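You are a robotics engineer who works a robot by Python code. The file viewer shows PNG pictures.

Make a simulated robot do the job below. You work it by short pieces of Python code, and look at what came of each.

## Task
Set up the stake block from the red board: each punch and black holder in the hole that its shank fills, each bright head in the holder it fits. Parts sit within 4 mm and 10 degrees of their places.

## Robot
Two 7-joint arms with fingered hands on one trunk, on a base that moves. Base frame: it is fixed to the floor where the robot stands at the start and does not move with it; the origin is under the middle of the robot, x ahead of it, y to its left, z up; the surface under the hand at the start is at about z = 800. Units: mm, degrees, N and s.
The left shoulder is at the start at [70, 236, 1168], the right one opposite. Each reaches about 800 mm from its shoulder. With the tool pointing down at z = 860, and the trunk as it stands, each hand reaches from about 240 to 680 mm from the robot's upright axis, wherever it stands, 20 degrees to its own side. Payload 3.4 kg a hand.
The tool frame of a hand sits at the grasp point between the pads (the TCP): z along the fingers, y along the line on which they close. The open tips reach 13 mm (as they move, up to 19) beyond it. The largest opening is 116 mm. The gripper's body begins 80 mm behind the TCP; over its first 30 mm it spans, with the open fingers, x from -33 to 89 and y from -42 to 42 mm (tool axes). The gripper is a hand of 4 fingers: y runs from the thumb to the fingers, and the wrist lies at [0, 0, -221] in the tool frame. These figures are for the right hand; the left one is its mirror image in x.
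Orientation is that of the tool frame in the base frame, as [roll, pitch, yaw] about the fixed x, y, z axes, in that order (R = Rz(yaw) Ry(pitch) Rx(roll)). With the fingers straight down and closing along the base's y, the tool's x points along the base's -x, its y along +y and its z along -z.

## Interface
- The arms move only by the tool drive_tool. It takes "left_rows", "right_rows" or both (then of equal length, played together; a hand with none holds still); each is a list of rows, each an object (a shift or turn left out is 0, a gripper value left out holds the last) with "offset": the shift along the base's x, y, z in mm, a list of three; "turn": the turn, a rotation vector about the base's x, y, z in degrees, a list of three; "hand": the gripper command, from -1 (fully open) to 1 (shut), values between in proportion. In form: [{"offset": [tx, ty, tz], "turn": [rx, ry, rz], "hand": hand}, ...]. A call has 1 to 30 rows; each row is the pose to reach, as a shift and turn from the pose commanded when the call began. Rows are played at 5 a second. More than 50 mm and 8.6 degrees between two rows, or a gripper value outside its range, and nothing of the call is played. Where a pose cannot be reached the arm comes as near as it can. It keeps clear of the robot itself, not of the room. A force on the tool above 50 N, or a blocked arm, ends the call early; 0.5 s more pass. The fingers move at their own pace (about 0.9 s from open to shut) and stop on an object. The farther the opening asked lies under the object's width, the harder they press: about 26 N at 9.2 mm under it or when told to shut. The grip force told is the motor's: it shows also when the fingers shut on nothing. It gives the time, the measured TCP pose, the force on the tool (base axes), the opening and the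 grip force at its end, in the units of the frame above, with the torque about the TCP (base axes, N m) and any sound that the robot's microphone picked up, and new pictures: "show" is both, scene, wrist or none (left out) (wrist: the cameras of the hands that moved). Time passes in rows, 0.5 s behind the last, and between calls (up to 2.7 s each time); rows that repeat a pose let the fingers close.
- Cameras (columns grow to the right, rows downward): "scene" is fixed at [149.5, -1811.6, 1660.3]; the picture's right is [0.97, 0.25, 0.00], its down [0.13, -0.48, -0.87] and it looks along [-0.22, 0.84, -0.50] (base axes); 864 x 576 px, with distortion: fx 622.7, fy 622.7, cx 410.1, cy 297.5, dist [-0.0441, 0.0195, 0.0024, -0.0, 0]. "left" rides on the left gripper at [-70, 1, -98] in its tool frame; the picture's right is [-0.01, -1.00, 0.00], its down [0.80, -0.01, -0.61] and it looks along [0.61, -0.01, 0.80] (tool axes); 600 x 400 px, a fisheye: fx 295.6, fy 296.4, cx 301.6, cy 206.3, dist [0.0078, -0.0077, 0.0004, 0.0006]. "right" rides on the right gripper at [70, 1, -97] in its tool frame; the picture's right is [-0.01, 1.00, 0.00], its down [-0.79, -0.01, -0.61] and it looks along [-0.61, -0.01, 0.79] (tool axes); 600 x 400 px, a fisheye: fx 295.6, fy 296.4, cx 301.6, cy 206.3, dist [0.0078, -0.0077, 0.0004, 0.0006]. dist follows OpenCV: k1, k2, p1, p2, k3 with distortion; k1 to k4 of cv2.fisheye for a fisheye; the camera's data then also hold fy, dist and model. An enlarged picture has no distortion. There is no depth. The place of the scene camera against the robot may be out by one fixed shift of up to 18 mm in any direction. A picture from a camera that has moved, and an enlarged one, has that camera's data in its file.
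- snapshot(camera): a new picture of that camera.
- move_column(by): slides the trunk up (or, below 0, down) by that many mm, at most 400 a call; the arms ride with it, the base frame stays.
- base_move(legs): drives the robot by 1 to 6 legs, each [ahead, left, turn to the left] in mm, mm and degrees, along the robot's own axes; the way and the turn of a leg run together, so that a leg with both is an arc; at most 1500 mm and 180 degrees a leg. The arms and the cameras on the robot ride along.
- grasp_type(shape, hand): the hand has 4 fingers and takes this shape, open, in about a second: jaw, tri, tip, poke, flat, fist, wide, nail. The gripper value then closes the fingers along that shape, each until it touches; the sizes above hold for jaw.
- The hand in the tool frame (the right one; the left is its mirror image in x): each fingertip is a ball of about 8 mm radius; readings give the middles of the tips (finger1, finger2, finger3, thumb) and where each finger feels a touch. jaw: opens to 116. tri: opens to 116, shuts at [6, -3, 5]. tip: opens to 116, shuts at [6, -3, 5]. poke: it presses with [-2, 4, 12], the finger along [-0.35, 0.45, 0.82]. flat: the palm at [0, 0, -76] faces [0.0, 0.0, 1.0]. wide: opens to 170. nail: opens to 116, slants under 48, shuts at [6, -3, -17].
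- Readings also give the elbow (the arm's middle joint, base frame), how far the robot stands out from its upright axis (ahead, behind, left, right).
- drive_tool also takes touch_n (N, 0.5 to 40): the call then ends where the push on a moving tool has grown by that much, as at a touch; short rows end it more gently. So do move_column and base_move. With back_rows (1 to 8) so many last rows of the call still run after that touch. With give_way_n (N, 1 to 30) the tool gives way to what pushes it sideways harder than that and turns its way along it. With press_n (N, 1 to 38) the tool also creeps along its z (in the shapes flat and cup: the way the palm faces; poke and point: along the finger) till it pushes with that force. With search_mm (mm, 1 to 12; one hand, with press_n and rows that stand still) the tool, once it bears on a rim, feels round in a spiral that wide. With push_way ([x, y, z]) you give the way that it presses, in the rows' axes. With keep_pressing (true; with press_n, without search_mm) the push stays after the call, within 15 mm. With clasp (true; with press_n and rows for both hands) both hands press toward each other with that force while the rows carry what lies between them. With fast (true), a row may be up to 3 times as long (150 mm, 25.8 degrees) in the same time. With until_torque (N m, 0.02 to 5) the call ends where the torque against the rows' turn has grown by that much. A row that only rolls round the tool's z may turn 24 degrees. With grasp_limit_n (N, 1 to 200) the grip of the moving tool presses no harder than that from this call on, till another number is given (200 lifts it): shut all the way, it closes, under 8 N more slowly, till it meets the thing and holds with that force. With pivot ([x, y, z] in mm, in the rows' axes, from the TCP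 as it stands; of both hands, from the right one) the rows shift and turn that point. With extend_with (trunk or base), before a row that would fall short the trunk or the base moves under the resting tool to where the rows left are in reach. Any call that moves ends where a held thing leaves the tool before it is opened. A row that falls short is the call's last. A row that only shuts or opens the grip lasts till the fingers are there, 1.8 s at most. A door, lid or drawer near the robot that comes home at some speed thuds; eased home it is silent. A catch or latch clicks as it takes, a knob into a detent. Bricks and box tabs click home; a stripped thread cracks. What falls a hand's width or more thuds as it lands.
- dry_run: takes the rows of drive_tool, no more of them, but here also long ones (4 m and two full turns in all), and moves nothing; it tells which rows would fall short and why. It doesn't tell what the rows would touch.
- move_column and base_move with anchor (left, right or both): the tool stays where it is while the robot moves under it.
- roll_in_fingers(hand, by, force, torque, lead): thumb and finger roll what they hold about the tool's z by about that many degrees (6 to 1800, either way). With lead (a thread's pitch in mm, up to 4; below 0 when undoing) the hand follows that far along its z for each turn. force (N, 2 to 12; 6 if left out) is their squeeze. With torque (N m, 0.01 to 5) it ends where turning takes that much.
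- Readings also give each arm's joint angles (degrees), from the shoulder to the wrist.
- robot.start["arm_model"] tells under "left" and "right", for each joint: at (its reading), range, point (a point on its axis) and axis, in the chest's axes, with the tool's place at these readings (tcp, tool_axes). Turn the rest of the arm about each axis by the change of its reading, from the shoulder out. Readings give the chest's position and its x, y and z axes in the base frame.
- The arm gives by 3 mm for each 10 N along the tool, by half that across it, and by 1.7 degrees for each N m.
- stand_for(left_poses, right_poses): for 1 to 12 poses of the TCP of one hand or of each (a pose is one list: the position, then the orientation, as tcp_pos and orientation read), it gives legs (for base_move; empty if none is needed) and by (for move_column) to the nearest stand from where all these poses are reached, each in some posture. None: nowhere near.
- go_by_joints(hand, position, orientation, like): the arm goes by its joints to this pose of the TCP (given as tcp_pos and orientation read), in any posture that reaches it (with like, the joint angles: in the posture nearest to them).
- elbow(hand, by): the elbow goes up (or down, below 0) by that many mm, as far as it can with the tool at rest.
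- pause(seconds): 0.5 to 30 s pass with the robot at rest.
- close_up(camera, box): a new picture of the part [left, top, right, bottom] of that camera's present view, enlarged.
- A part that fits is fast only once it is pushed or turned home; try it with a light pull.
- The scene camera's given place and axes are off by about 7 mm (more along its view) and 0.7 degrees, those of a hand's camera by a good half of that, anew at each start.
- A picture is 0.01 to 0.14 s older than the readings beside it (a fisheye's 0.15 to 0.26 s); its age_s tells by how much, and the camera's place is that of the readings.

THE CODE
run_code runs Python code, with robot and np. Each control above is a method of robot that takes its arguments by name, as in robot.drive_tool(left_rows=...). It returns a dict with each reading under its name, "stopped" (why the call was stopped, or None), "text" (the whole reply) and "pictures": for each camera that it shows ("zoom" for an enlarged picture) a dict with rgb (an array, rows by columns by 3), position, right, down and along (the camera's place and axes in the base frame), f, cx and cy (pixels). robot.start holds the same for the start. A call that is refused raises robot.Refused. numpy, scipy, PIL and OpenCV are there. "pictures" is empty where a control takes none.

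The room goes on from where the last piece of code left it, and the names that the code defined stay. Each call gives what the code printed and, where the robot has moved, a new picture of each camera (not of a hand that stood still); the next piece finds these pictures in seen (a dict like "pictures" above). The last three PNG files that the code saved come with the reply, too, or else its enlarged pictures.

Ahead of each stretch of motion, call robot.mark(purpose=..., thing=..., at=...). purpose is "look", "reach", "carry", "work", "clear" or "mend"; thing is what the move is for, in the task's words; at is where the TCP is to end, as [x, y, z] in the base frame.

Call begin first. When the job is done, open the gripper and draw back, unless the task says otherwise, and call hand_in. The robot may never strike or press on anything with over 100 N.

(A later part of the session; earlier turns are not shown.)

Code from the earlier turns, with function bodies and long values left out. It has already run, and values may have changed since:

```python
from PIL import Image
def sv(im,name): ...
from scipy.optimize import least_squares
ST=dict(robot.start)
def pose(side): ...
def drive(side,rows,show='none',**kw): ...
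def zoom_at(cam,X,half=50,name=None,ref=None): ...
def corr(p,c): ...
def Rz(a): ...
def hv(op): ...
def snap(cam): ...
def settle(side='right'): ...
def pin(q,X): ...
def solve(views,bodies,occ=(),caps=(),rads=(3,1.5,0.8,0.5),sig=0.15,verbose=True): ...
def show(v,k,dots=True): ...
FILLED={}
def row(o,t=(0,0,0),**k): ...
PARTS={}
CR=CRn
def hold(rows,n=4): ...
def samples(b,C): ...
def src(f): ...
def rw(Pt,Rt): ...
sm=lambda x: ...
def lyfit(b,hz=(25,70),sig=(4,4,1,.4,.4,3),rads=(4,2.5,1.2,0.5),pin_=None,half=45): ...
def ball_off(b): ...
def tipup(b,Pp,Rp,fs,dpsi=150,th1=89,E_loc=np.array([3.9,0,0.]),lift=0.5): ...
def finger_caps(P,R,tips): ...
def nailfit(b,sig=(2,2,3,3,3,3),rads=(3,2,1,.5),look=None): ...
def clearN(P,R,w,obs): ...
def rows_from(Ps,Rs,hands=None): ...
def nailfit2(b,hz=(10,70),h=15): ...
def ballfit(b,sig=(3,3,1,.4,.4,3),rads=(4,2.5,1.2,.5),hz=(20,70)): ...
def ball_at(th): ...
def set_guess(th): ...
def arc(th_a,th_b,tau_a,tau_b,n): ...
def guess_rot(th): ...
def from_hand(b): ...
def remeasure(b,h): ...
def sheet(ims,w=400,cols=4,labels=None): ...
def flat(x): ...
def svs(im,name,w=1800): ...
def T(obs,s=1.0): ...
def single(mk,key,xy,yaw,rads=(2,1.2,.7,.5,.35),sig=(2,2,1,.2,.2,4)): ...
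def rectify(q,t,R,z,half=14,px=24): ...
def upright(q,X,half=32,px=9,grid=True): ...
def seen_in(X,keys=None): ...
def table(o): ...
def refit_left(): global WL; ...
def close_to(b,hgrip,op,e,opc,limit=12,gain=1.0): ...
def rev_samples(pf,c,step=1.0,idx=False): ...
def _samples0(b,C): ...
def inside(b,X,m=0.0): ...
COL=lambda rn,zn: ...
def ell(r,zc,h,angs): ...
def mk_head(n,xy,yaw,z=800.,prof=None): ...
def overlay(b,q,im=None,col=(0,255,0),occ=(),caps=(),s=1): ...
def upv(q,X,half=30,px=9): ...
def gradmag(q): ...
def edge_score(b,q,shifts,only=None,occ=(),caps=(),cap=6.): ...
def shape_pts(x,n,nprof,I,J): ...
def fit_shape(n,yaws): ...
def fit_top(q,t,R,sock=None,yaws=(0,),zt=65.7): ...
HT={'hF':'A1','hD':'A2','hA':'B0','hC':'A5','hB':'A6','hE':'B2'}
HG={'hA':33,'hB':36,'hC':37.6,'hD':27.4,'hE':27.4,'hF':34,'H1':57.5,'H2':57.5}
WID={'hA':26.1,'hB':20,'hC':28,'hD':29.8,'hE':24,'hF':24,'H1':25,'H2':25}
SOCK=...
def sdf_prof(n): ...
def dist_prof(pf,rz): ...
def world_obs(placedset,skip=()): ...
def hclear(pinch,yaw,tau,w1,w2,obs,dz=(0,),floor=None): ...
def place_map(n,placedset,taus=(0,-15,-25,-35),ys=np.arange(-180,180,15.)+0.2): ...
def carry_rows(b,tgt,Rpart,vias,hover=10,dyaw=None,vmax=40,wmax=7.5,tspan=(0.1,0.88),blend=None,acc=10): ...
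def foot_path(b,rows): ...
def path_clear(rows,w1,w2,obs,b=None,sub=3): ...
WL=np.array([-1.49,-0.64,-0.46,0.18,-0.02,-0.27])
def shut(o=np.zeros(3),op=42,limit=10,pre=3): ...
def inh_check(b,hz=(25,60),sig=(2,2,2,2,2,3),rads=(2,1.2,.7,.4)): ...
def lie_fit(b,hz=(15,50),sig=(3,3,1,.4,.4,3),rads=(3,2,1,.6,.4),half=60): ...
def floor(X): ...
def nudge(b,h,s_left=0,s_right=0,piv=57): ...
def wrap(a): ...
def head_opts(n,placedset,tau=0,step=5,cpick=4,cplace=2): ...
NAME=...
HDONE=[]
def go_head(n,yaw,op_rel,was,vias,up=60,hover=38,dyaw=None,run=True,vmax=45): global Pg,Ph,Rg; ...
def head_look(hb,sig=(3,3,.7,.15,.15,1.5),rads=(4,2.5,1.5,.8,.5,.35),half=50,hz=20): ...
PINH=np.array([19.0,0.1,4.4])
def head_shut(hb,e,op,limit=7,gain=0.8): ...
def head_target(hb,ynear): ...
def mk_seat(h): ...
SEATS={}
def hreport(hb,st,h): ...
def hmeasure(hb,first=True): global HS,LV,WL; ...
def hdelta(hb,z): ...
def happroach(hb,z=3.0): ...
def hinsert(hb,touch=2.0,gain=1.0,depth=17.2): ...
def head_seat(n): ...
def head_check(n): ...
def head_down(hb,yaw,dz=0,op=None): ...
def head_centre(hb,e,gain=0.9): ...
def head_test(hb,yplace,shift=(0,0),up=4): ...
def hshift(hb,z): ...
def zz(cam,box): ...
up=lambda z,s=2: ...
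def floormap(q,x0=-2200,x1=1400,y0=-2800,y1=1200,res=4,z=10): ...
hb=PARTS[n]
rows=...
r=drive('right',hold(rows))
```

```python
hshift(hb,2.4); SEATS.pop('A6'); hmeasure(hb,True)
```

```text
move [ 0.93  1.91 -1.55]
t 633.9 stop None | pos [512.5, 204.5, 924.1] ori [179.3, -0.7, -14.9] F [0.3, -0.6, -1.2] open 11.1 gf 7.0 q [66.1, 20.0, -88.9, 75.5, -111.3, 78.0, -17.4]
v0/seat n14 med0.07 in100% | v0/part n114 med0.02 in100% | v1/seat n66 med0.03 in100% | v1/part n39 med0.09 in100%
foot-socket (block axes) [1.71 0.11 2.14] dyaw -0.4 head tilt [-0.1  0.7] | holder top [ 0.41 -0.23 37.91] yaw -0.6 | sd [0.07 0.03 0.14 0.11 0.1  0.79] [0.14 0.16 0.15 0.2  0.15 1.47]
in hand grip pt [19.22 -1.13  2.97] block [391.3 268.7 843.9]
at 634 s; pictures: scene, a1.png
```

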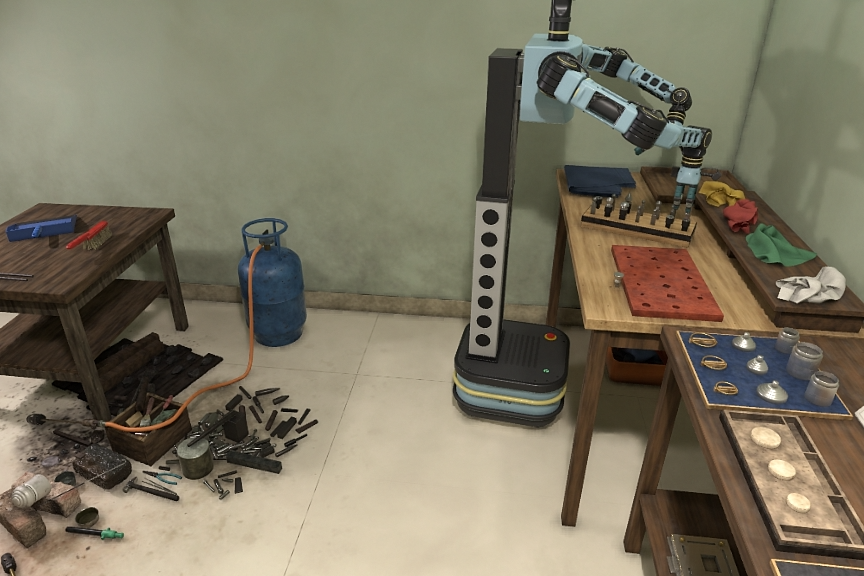

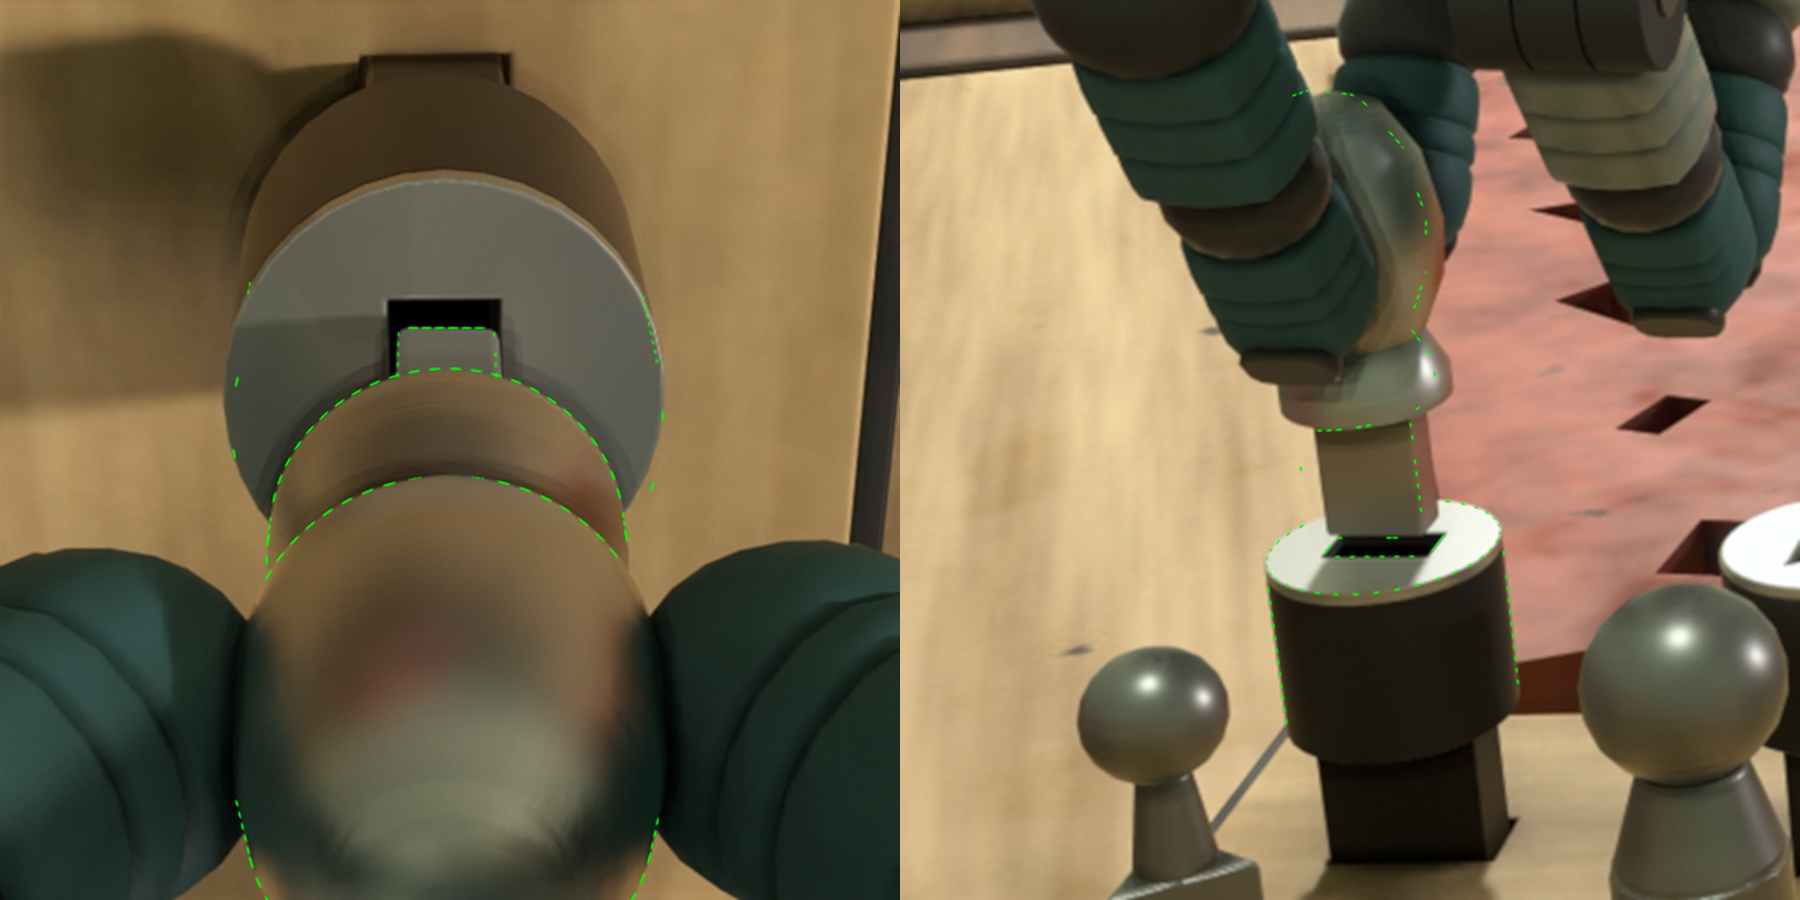

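```python
def hrefine(hb):
    global WL
    h=HT[hb['id']]; st=HS; vR,vL=LV; P,R=pose('right'); caps=finger_caps(P,R,ST['right_fingertips'])
    others=[p for k,p in ((k,PARTS[n]) for k,n in FILLED.items()) if k!=h]+[PARTS[m] for m in HDONE]
    from_hand(hb); hb['sig']=np.array([.5,.5,.5,.5,.5,1 if SOCK[h][2] else .01]); solve([vR],[hb],occ=[st],caps=caps,rads=(.6,.35),verbose=False)
    st['sig']=np.array([3,3,.5,.2,.2,1 if SOCK[h][2] else .01]); solve([vR],[st],occ=[hb]+others,caps=caps,rads=(3,2,1,.6,.35),verbose=False)
    vL['sig']=(3,3,3,.02,.02,.02); s0,h0=st['sig'],hb['sig']; st['sig']=np.full(6,.01); hb['sig']=np.full(6,.01)
    solve([vL],[st,hb],occ=others,caps=caps,rads=(3,2,1),verbose=False)
    st['sig']=np.array([1,1,1,.5,.5,2 if SOCK[h][2] else .01]); hb['sig']=np.array([.5,.5,.5,1,1,2 if SOCK[h][2] else .01]); vL['sig']=(1,1,1,.02,.02,.02)
    solve([vR,vL],[st,hb],occ=others,caps=caps,rads=(1,.6,.4,.3))
    e=hreport(hb,st,h); hb['inh']=(R.T@(hb['t']-P),R.T@hb['R']); SEATS.pop(h,None)
    big=lambda v,k,f=False:np.array(Image.fromarray(show(v,k)[::-1,::-1] if f else show(v,k)).resize((900,900),Image.LANCZOS))
    sv(np.hstack([big(vR,0),big(vL,0,True)]),'a1.png'); return e
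hrefine(hb)
```

```text
v0/seat n41 med0.05 in100% | v0/part n113 med0.02 in100% | v1/seat n68 med0.03 in100% | v1/part n117 med0.03 in100%
foot-socket (block axes) [-0.19 -0.22  2.19] dyaw -0.7 head tilt [-0.2  0.7] | holder top [ 2.33  0.1  37.84] yaw -0.5 | sd [0.07 0.03 0.13 0.09 0.07 0.54] [0.14 0.13 0.14 0.16 0.15 1.34]
at 634 s; pictures: a1.png
```

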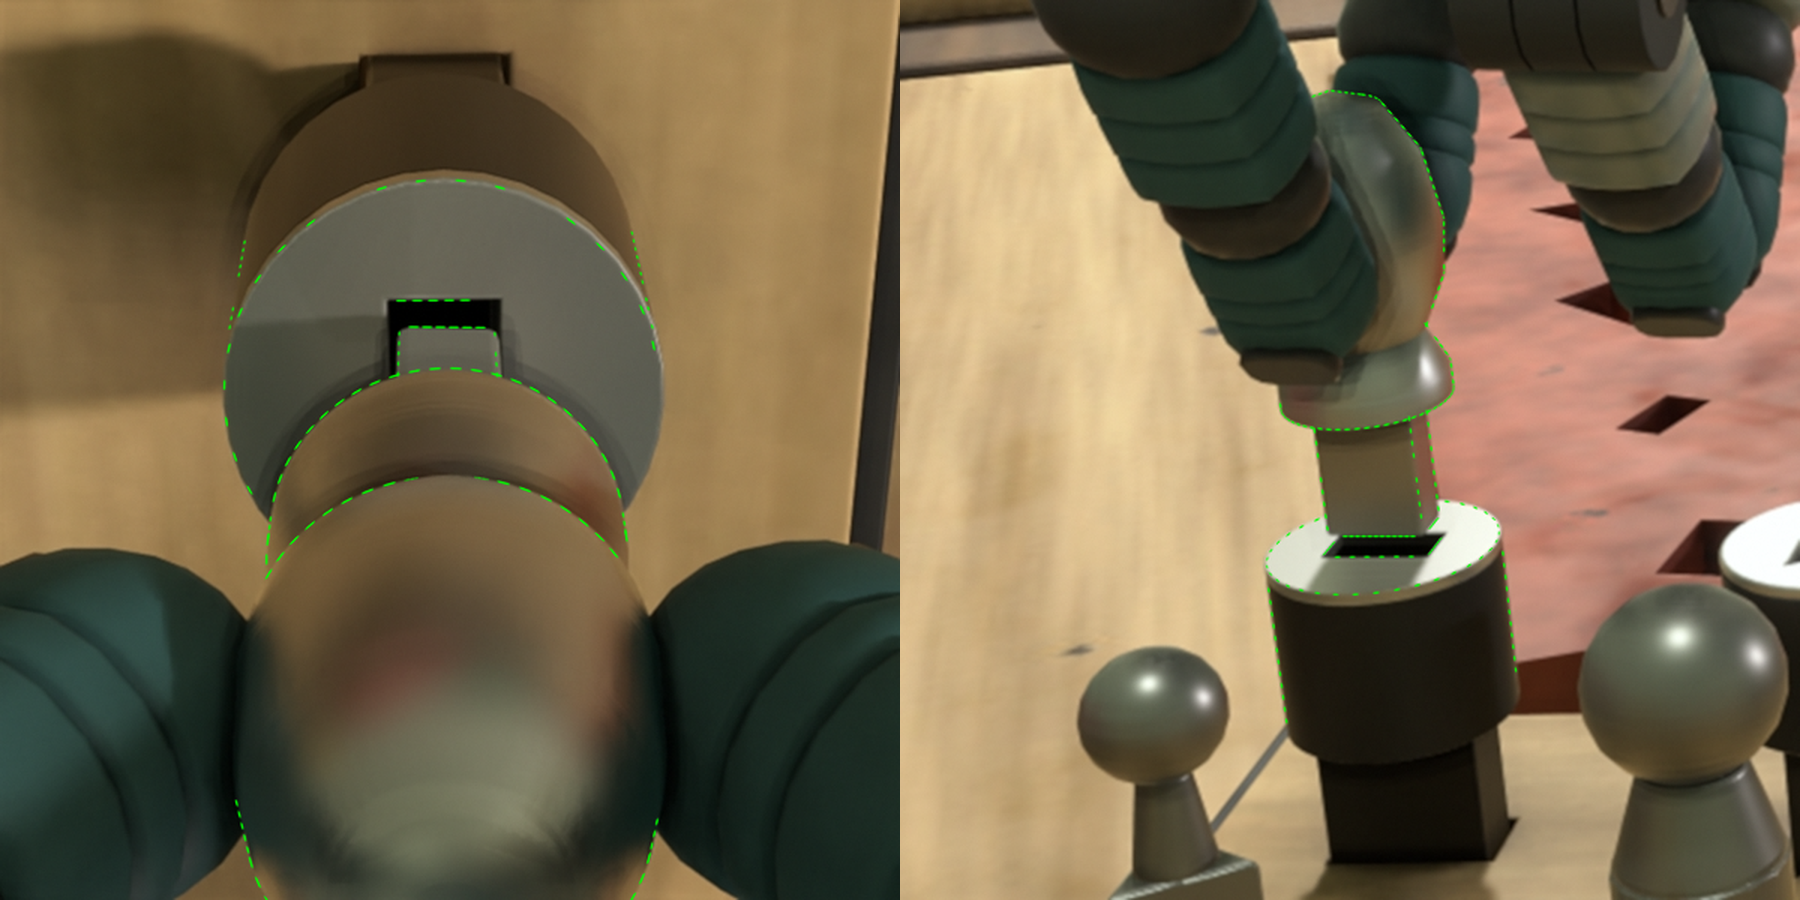

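```python
d=hinsert(hb,gain=0.8)
```

```text
t 637.6 stop None | pos [512.6, 205.3, 905.9] ori [179.4, -0.7, -14.9] F [0.8, 0.3, 0.4] open 11.1 gf 7.2 q [64.6, 18.8, -89.7, 72.6, -112.1, 75.8, -18.4]
foot vs socket [ -0.4  -2.3 -15.3] [[18.5, 8.8, 3.6], None, None, [19.4, -11.1, 4.3]]
at 638 s; pictures: scene, right, a1.png
```

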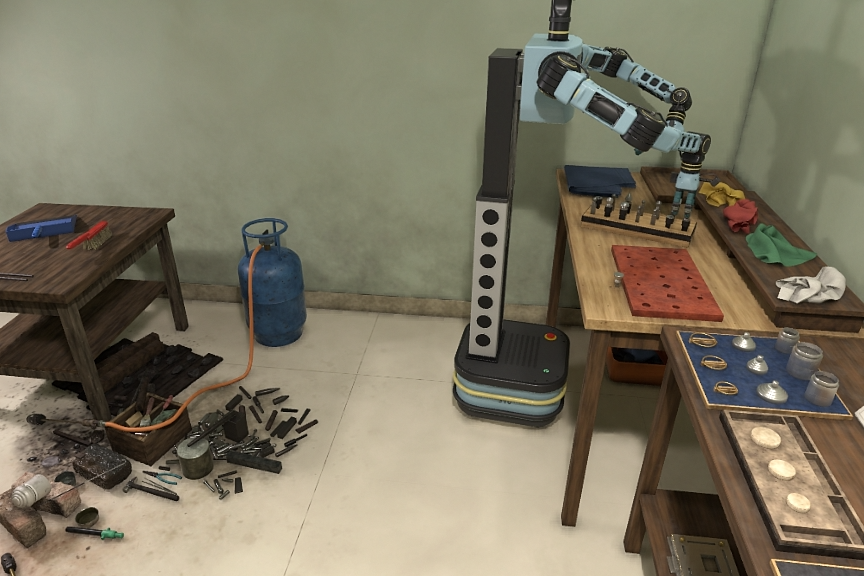

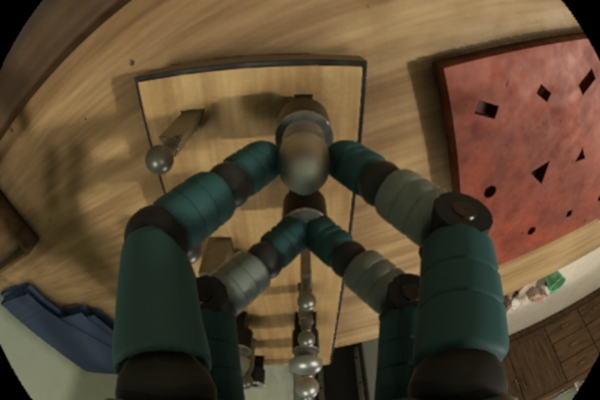

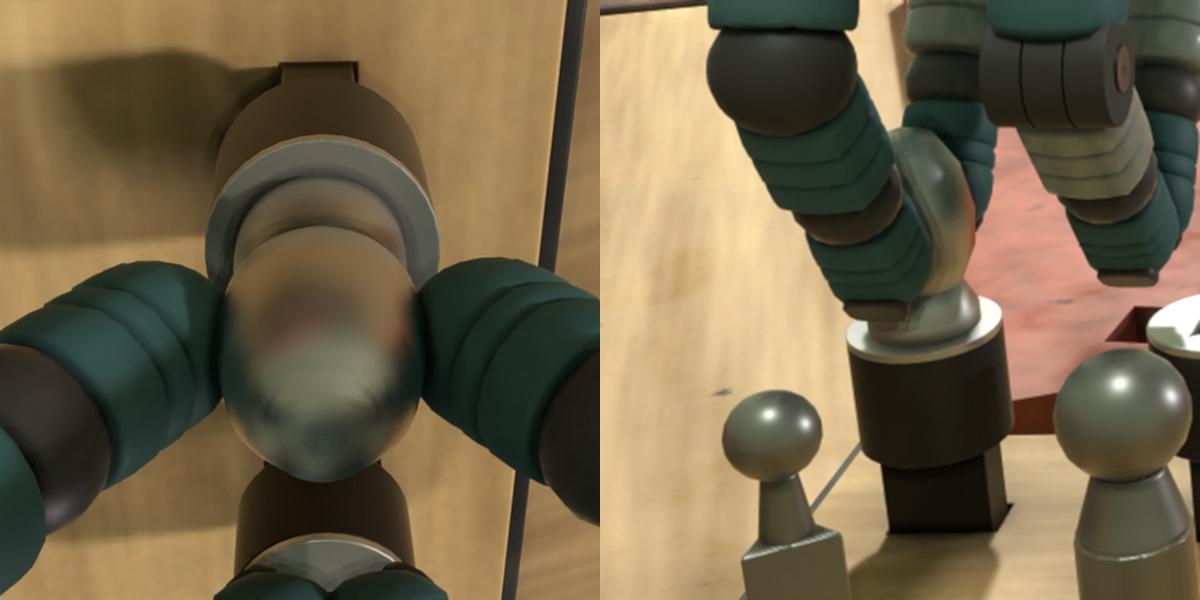

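```python
head_seat('hB')
head_opts('hC',['H1','H2']+HDONE)
go_head('hC',82,WID['hB']+9,NAME['hB'],[[420,10,945]],up=48,hover=40,run=False)
```

```text
hC A5 sym 120 place-pick -37 cq pick -71 cq place -23
  pick [(-180, 10), (-175, 10), (-170, 10), (-165, 10), (-160, 10), (-155, 9), (-150, 9), (-145, 9), (-140, 9), (-135, 9), (-130, 9), (-125, 9), (-120, 9), (-115, 9), (-110, 9), (-105, 9), (-100, 9), (-95, 9), (-90, 9), (-85, 9), (-80, 9), (-75, 9), (-70, 9), (-65, 9), (-60, 9), (-55, 9), (-50, 9), (-45, 9), (-40, 9), (-35, 9), (-30, 9), (-25, 9), (-20, 9), (-15, 9), (-10, 9), (-5, 28), (0, 28), (5, 28), (10, 28), (15, 28), (20, 24), (25, 9), (30, 9), (35, 9), (40, 9), (45, 9), (50, 9), (55, 9), (60, 9), (65, 9), (70, 9), (75, 9), (80, 9), (85, 9), (90, 9), (95, 9), (100, 9), (105, 9), (110, 9), (115, 9), (120, 9), (125, 9), (130, 9), (135, 9), (140, 9), (145, 9), (150, 9), (155, 9), (160, 9), (165, 9), (170, 10), (175, 10)]
  place [(-130, 3), (-125, 5), (-120, 5), (-115, 4), (-110, 3), (-105, 3), (-100, 3), (-95, 4), (-90, 5), (-85, 5), (-80, 3), (-65, 2), (-35, 3), (-30, 3), (-25, 3), (-20, 3), (-15, 4), (-10, 3), (-5, 3), (0, 3), (5, 3), (35, 4), (40, 8), (45, 11), (50, 9), (55, 7), (60, 5), (65, 4), (70, 3), (75, 3), (80, 3), (85, 4), (90, 5), (95, 7), (100, 6)]
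17 [ 3  4 10 19 36 65 97 99 99 99 99 91 70 61 52 38 31] every row is in reach
right fingertips at the last pose, as 
every row is in reach
right fingertips at the last pose, as now bent (base frame): [[329.0, -168.0, 877.0], [315.0, -204.0, 878.0], [304.0, -203.0, 878.0], [299.0, -164.0, 877.0]]
at 638 s; pictures: scene
```

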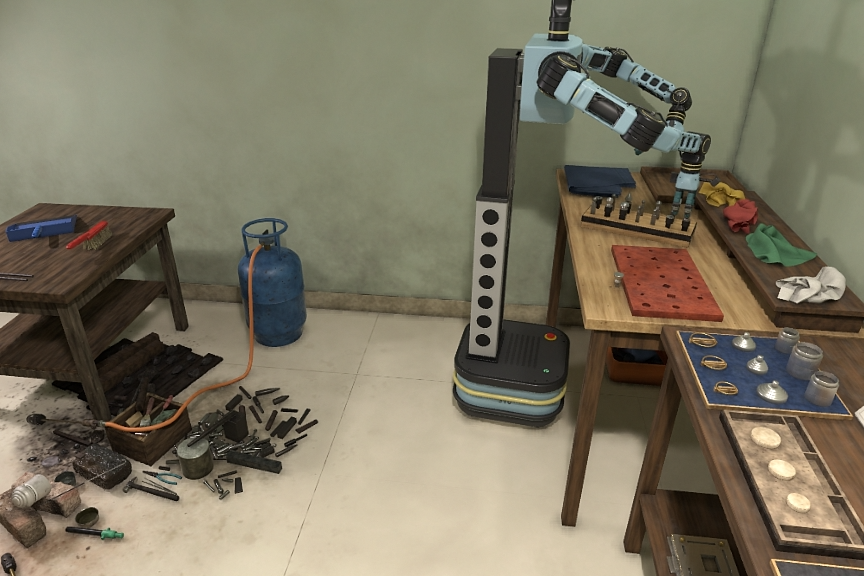

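```python
r=go_head('hC',82,WID['hB']+9,NAME['hB'],[[420,10,945]],up=48,hover=40,vmax=40)
if r is not None and not r['stopped']:
    hb=PARTS['hC']; hb['t'][2]=800.5; e=head_look(hb); sv(head_check('hB'),'a2.png')
    qr=corr(snap('right'),CR); sv(floormap(qr),'a3.png')
```

```text
17 [ 3  5 11 21 39 68 99 99 99 99 99 93 71 62 53 39 31] every row is in reach
right fingertips at the last pose, as 
t 643.7 stop None | pos [312.3, -184.0, 882.5] ori [179.9, 0.1, 81.5] F [0.1, 0.1, -0.7] open 43.3 gf 0.1 q [55.4, 91.9, -99.6, 107.0, -104.7, 47.7, -150.6]
v0/part n34 med0.11 in79%
hC [ 315.35 -166.46  799.22] shift [ 0.67  2.38 -1.28] yaw 23.9 tilt [ 0.1 -0.1] off pinch (tool) [-0.03  0.32 39.98] [0.05 0.14 0.51 0.13 0.12 1.12]
v0/seat n44 med0.03 in100% | v0/set n94 med0.02 in100%
hB collar over holder top [-0.01 -0.02 -0.26] tilt [ 0.2 -0. ]
at 644 s; pictures: scene, right, a1.png, a2.png, a3.png
```

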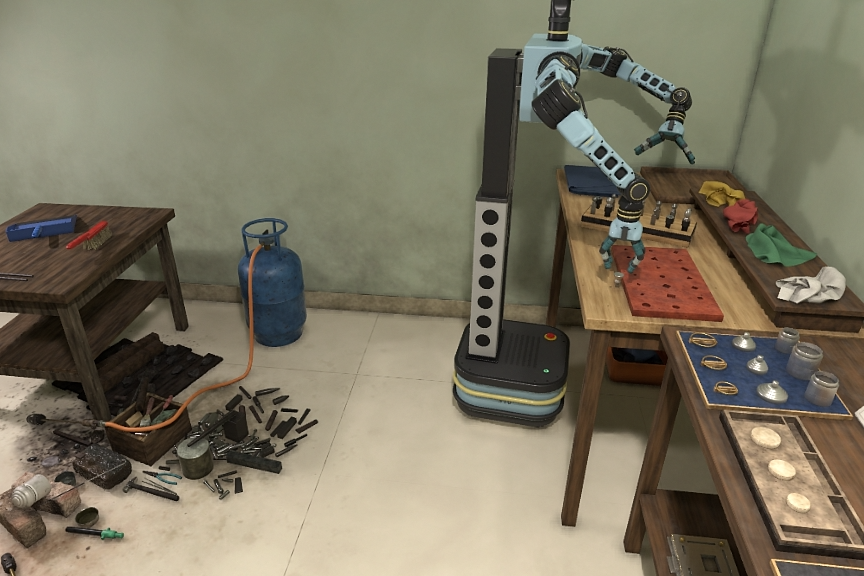

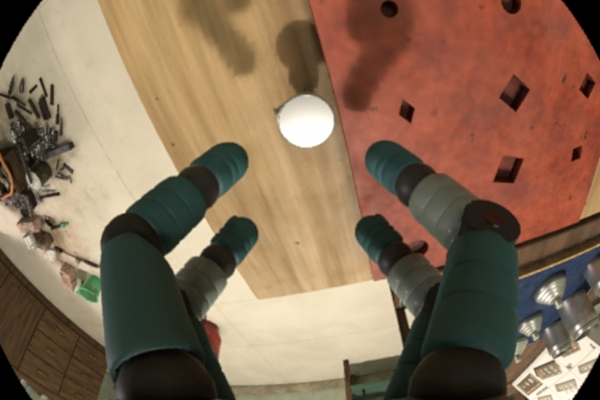

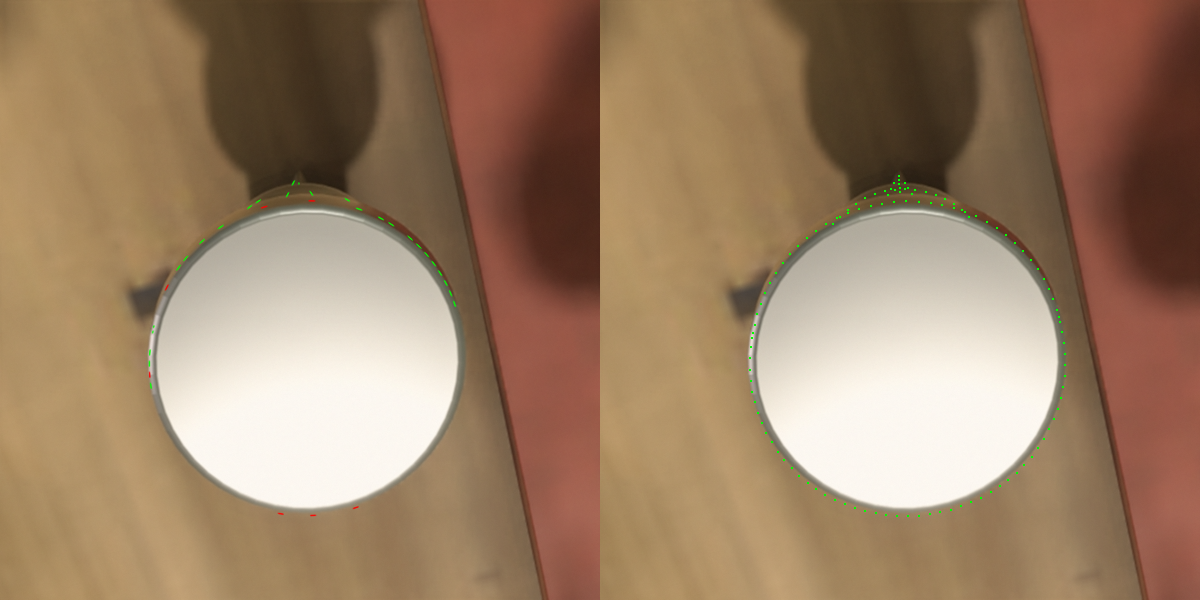

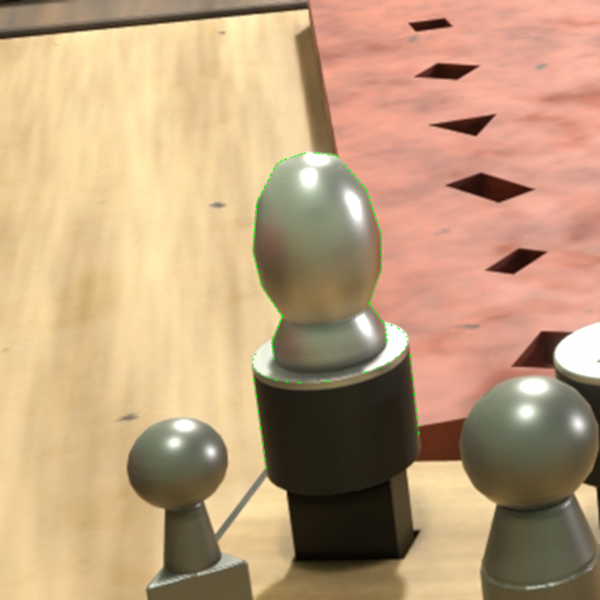

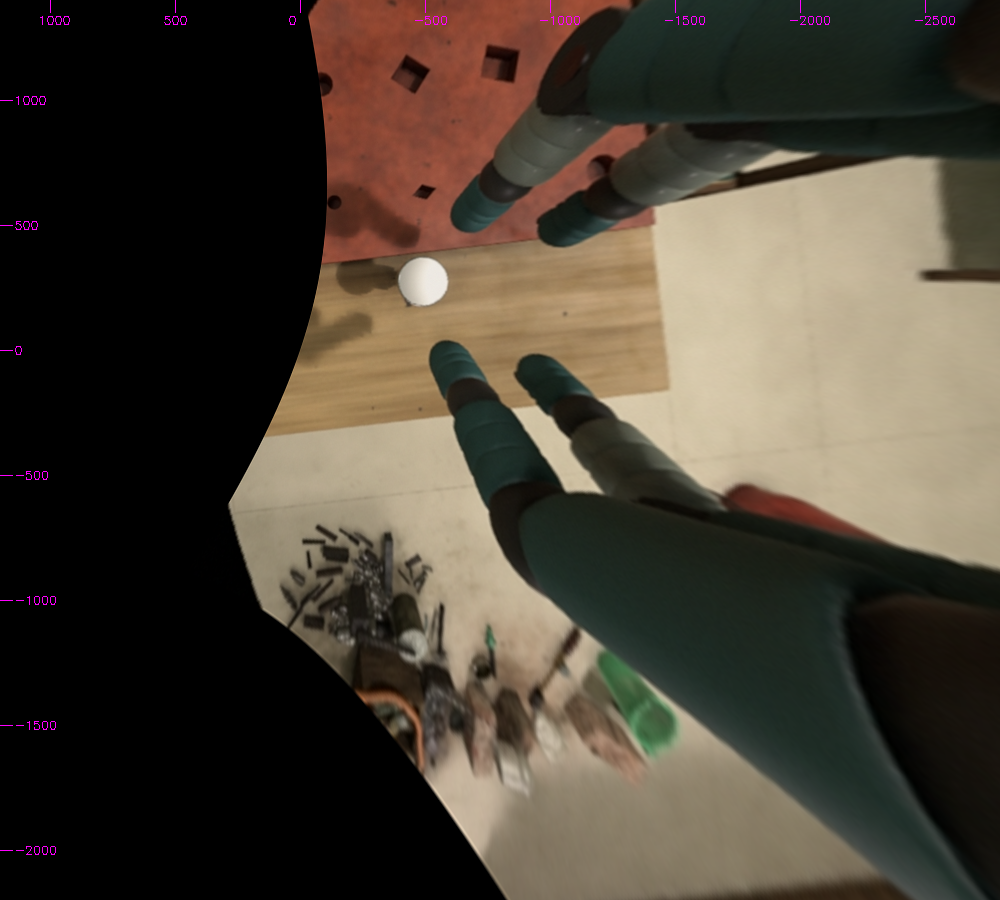

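```python
P,R=pose('right'); hb['t']=hb['t']+R[:,0]*0.6
e=head_look(hb,rads=(1,.7,.5,.35),half=45)
sv(up(zz('right',[220,270,400,400])),'a2.png')
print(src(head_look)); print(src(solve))
```

```text
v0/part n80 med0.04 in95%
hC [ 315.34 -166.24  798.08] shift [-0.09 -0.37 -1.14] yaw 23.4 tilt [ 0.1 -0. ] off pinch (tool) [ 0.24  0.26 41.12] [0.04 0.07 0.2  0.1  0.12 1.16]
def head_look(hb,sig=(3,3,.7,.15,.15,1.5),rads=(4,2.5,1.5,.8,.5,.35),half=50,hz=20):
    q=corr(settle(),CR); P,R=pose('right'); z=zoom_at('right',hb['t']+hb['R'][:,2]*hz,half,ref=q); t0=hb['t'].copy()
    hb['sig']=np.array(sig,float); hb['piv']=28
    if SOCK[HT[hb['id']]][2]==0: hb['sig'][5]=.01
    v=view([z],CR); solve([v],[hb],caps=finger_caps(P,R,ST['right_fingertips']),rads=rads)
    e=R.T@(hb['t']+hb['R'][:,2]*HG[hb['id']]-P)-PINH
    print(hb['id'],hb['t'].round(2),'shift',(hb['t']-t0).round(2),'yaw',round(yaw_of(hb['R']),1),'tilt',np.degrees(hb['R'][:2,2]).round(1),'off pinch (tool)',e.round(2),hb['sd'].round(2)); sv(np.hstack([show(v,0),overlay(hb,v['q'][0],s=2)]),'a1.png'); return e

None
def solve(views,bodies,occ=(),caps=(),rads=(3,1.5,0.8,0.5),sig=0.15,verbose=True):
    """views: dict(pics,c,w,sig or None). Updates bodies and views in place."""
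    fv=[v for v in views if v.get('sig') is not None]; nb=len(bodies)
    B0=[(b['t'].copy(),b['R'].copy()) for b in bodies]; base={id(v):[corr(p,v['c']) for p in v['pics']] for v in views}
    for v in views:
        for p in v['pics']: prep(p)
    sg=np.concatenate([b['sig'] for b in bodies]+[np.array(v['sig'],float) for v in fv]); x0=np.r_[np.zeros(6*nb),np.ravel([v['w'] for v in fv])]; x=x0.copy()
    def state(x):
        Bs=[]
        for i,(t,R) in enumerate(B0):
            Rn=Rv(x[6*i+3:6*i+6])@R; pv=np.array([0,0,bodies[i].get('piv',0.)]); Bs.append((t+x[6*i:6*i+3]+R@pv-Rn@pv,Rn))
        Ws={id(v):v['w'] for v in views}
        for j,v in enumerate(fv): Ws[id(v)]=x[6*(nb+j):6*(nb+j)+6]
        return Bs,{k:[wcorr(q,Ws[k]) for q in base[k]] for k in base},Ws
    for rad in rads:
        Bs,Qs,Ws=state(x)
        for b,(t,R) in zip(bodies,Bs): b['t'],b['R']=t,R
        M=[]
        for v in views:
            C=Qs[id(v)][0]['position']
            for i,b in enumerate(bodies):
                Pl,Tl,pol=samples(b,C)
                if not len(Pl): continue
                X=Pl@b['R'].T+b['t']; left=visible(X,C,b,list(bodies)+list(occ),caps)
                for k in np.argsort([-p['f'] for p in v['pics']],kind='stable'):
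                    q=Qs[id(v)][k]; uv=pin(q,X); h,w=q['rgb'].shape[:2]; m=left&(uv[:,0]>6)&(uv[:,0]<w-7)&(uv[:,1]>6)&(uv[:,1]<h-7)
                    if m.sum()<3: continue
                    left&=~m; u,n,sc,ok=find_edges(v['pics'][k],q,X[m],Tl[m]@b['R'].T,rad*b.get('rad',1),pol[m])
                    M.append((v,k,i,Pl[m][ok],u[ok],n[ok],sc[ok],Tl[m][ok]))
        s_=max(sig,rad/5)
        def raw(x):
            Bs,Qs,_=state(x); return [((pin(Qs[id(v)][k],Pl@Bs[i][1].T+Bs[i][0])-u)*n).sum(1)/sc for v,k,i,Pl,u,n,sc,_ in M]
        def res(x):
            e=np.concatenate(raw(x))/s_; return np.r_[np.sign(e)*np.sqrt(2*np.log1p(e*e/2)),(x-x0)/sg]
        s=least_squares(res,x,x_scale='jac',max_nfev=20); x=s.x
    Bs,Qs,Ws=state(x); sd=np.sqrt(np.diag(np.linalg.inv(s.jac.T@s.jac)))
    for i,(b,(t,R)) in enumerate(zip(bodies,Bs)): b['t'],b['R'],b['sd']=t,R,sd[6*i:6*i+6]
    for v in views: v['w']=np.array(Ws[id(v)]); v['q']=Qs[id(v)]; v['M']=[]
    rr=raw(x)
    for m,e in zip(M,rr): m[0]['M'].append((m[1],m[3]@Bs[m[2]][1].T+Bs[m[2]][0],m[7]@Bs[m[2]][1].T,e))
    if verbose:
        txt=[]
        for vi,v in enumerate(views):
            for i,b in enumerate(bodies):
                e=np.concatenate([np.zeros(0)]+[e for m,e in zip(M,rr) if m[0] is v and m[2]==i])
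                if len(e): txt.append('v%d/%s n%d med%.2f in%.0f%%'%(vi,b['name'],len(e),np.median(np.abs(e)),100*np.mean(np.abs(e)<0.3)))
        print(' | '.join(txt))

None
at 644 s; pictures: a1.png, a2.png
```

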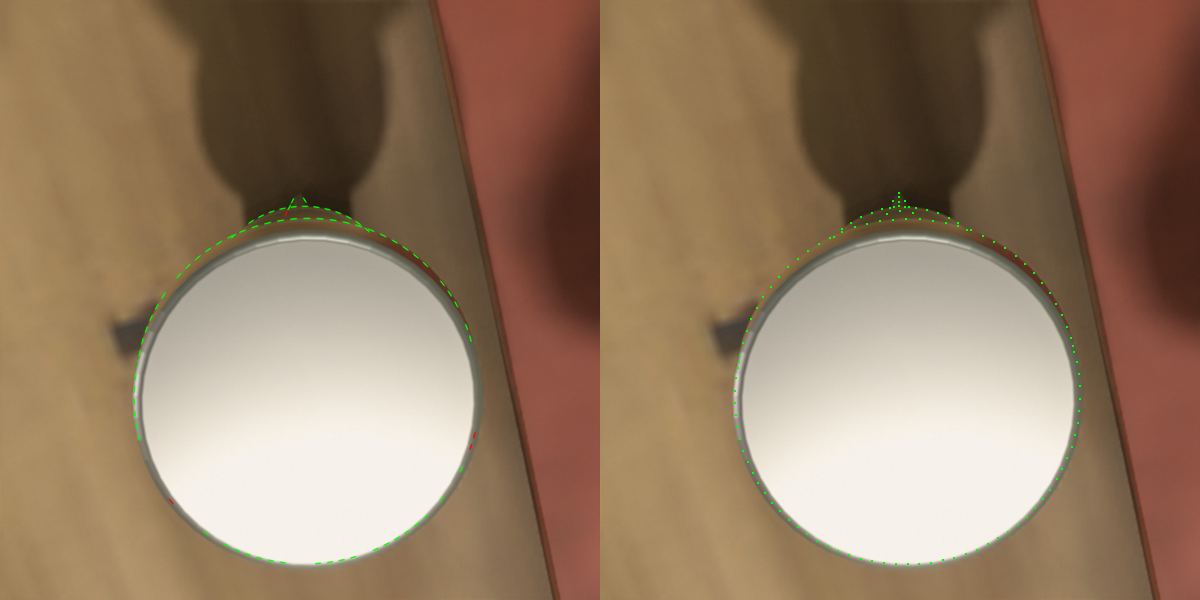

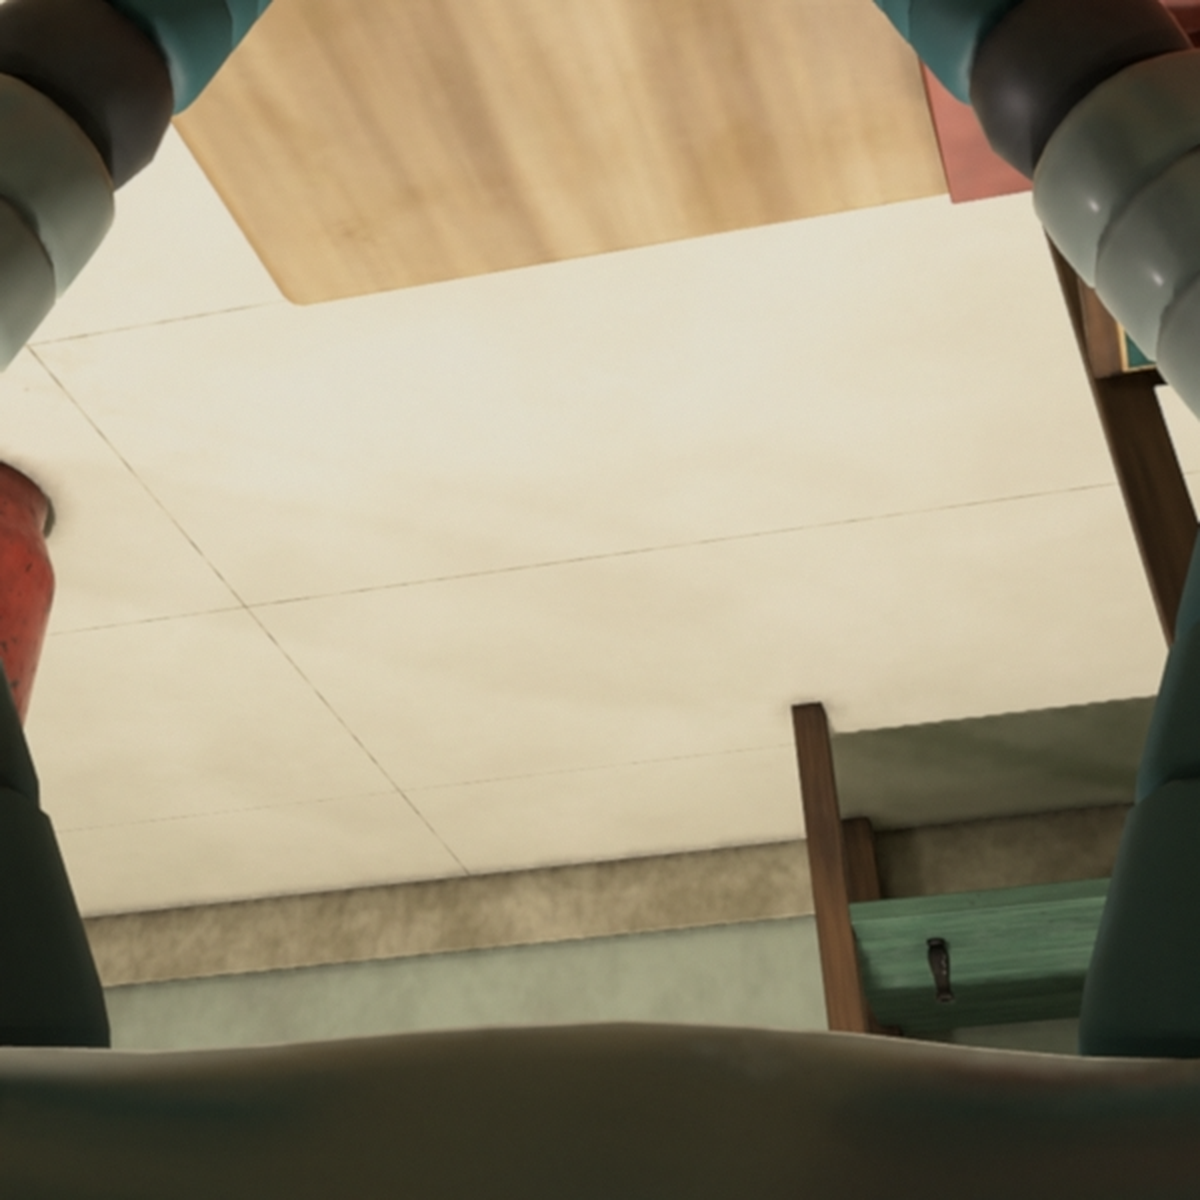

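```python
q=corr(settle(),CR); C=np.array(q['position']); s=(799.8+38-C[2])/(hb['t'][2]+38-C[2]); G=C+(hb['t']+[0,0,38]-C)*s; print(G)
hb['t']=G-[0,0,38]; hb['R']=Rz(23)
head_down(hb,82)
e=head_look(hb,rads=(2,1,.6,.35),half=55); print(ST['right_fingertips']); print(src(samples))
```

```text
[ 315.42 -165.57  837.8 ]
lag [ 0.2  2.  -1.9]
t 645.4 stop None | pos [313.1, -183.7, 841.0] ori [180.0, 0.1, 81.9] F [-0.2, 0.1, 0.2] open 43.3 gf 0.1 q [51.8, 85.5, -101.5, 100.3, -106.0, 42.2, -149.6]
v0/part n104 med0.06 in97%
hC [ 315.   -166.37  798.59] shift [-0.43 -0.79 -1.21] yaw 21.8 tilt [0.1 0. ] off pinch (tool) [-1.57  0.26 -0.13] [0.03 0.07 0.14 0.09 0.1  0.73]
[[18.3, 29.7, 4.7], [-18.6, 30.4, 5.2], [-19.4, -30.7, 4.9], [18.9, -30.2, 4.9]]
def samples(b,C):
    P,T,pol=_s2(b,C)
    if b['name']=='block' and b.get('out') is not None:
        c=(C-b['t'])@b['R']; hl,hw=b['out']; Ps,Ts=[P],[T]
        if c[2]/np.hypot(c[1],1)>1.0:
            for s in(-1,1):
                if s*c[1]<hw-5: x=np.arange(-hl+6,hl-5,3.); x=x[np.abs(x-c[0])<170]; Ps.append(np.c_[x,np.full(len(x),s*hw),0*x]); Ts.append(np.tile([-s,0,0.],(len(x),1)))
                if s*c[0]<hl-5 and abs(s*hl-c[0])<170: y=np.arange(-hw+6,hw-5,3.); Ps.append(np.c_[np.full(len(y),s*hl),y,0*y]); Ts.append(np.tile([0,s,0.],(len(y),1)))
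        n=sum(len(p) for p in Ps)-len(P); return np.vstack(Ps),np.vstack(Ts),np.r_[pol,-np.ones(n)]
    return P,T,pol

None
at 645 s; pictures: scene, right, a1.png
```

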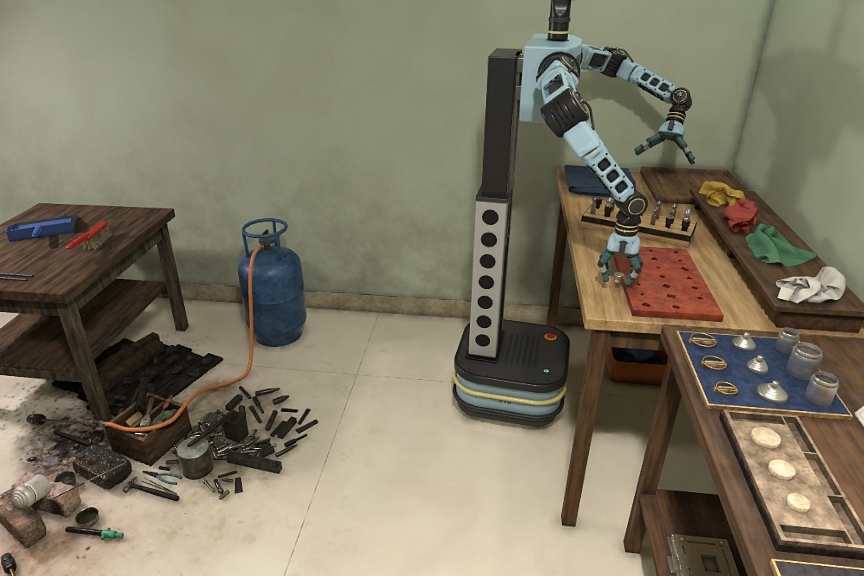

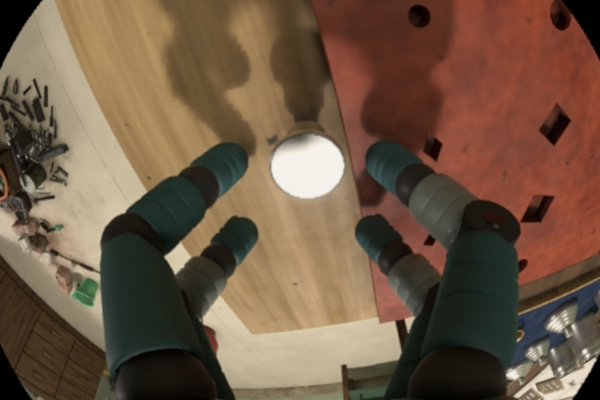

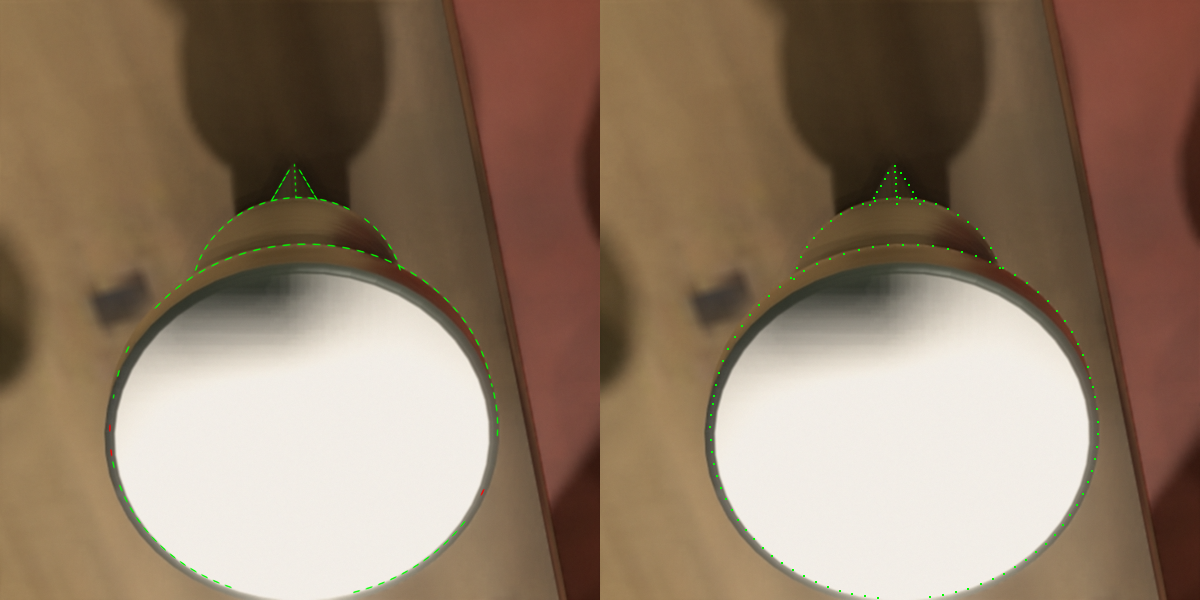

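```python
from scipy.ndimage import map_coordinates, gaussian_filter
def cup_look(hb,rd=13.3,zt=40.25):
    q=corr(settle(),CR); P,R=pose('right'); z=corr(zoom_at('right',hb['t']+hb['R'][:,2]*36,52,ref=q),CR)
    g=gaussian_filter(z['rgb'].astype(float).mean(2),0.8); a=np.radians(np.arange(0,360,4.)); D=np.c_[np.cos(a),np.sin(a),0*a]@hb['R'].T; c=hb['t']+hb['R'][:,2]*zt; t0=hb['t'].copy()
    for it in range(3):
        rs=np.arange(rd-1.8,rd+1.2,0.02); U=[];K=[]
        for k,d in enumerate(D):
            uv=pin(z,c+rs[:,None]*d); pr=map_coordinates(g,[uv[:,1],uv[:,0]],order=1); gr=np.gradient(pr); j=np.argmin(gr)
            if pr[max(j-20,0)]>200 and pr[max(j-20,0)]-pr[min(j+15,len(rs)-1)]>50: U.append(uv[j]); K.append(k)
        U=np.array(U); C=np.array(z['position']); ray=np.array(z['along'])+((U[:,0]-z['cx'])/z['f'])[:,None]*np.array(z['right'])+((U[:,1]-z['cy'])/z['f'])[:,None]*np.array(z['down']); nz=hb['R'][:,2]
        def res(c):
            X=C+ray*(((c-C)@nz)/(ray@nz))[:,None]; return np.linalg.norm(X-c,axis=1)-rd
        s=least_squares(res,c,loss='soft_l1',f_scale=.05); c=s.x
    hb['t']=c-hb['R'][:,2]*zt; e=R.T@(hb['t']+hb['R'][:,2]*HG['hC']-P)-PINH
    print('n',len(U),'rms',np.median(np.abs(s.fun)).round(3),hb['t'].round(2),'off pinch',e.round(2)); sv(overlay(hb,z,s=2),'a1.png'); return e
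pr=hb['prims'][1][1]; print(pr)
pr[5]=[14,39.55]; pr[6]=[13.3,40.25]
hb['R']=Rz(22.3); e=cup_look(hb)
```

```text
[[ 0.   16.  ]
 [ 9.   16.  ]
 [ 9.   19.  ]
 [ 6.8  23.7 ]
 [14.   37.1 ]
 [14.   39.7 ]
 [13.5  40.2 ]
 [ 0.   40.25]]
n 53 rms 0.014 [ 314.96 -166.    799.57] off pinch [-1.26  0.11 -1.12]
at 645 s; pictures: a1.png
```

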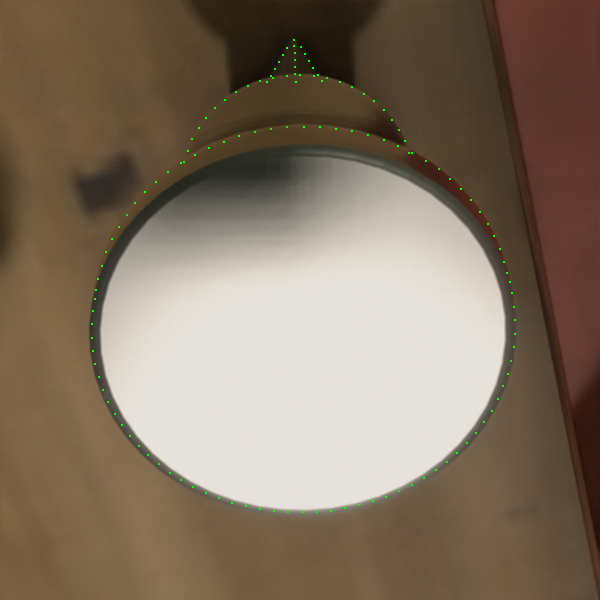

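```python
P,R=pose('right'); o=R@np.array([-1.05,0.1,-1.1])*0.85; op=WID['hC']+8.5
r=drive('right',[row(o*.6),row(o),row(o,hand=hv(op)),row(o,hand=hv(op)),row(o),row(o)])
e=cup_look(hb,rd=13.25); print(ST['right_fingertips'])
```

```text
t 647.2 stop None | pos [313.4, -184.1, 842.3] ori [179.9, 0.0, 81.9] F [0.9, -0.2, -0.3] open 35.4 gf 0.1 q [51.9, 85.8, -101.4, 100.5, -105.9, 42.3, -149.8]
n 49 rms 0.018 [ 315.08 -166.01  800.  ] off pinch [-0.5   0.49  0.31]
[[18.8, 26.1, 5.1], [-19.4, 26.3, 4.6], [-19.0, -25.5, 5.4], [19.2, -26.4, 5.8]]
at 647 s; pictures: scene, right, a1.png
```

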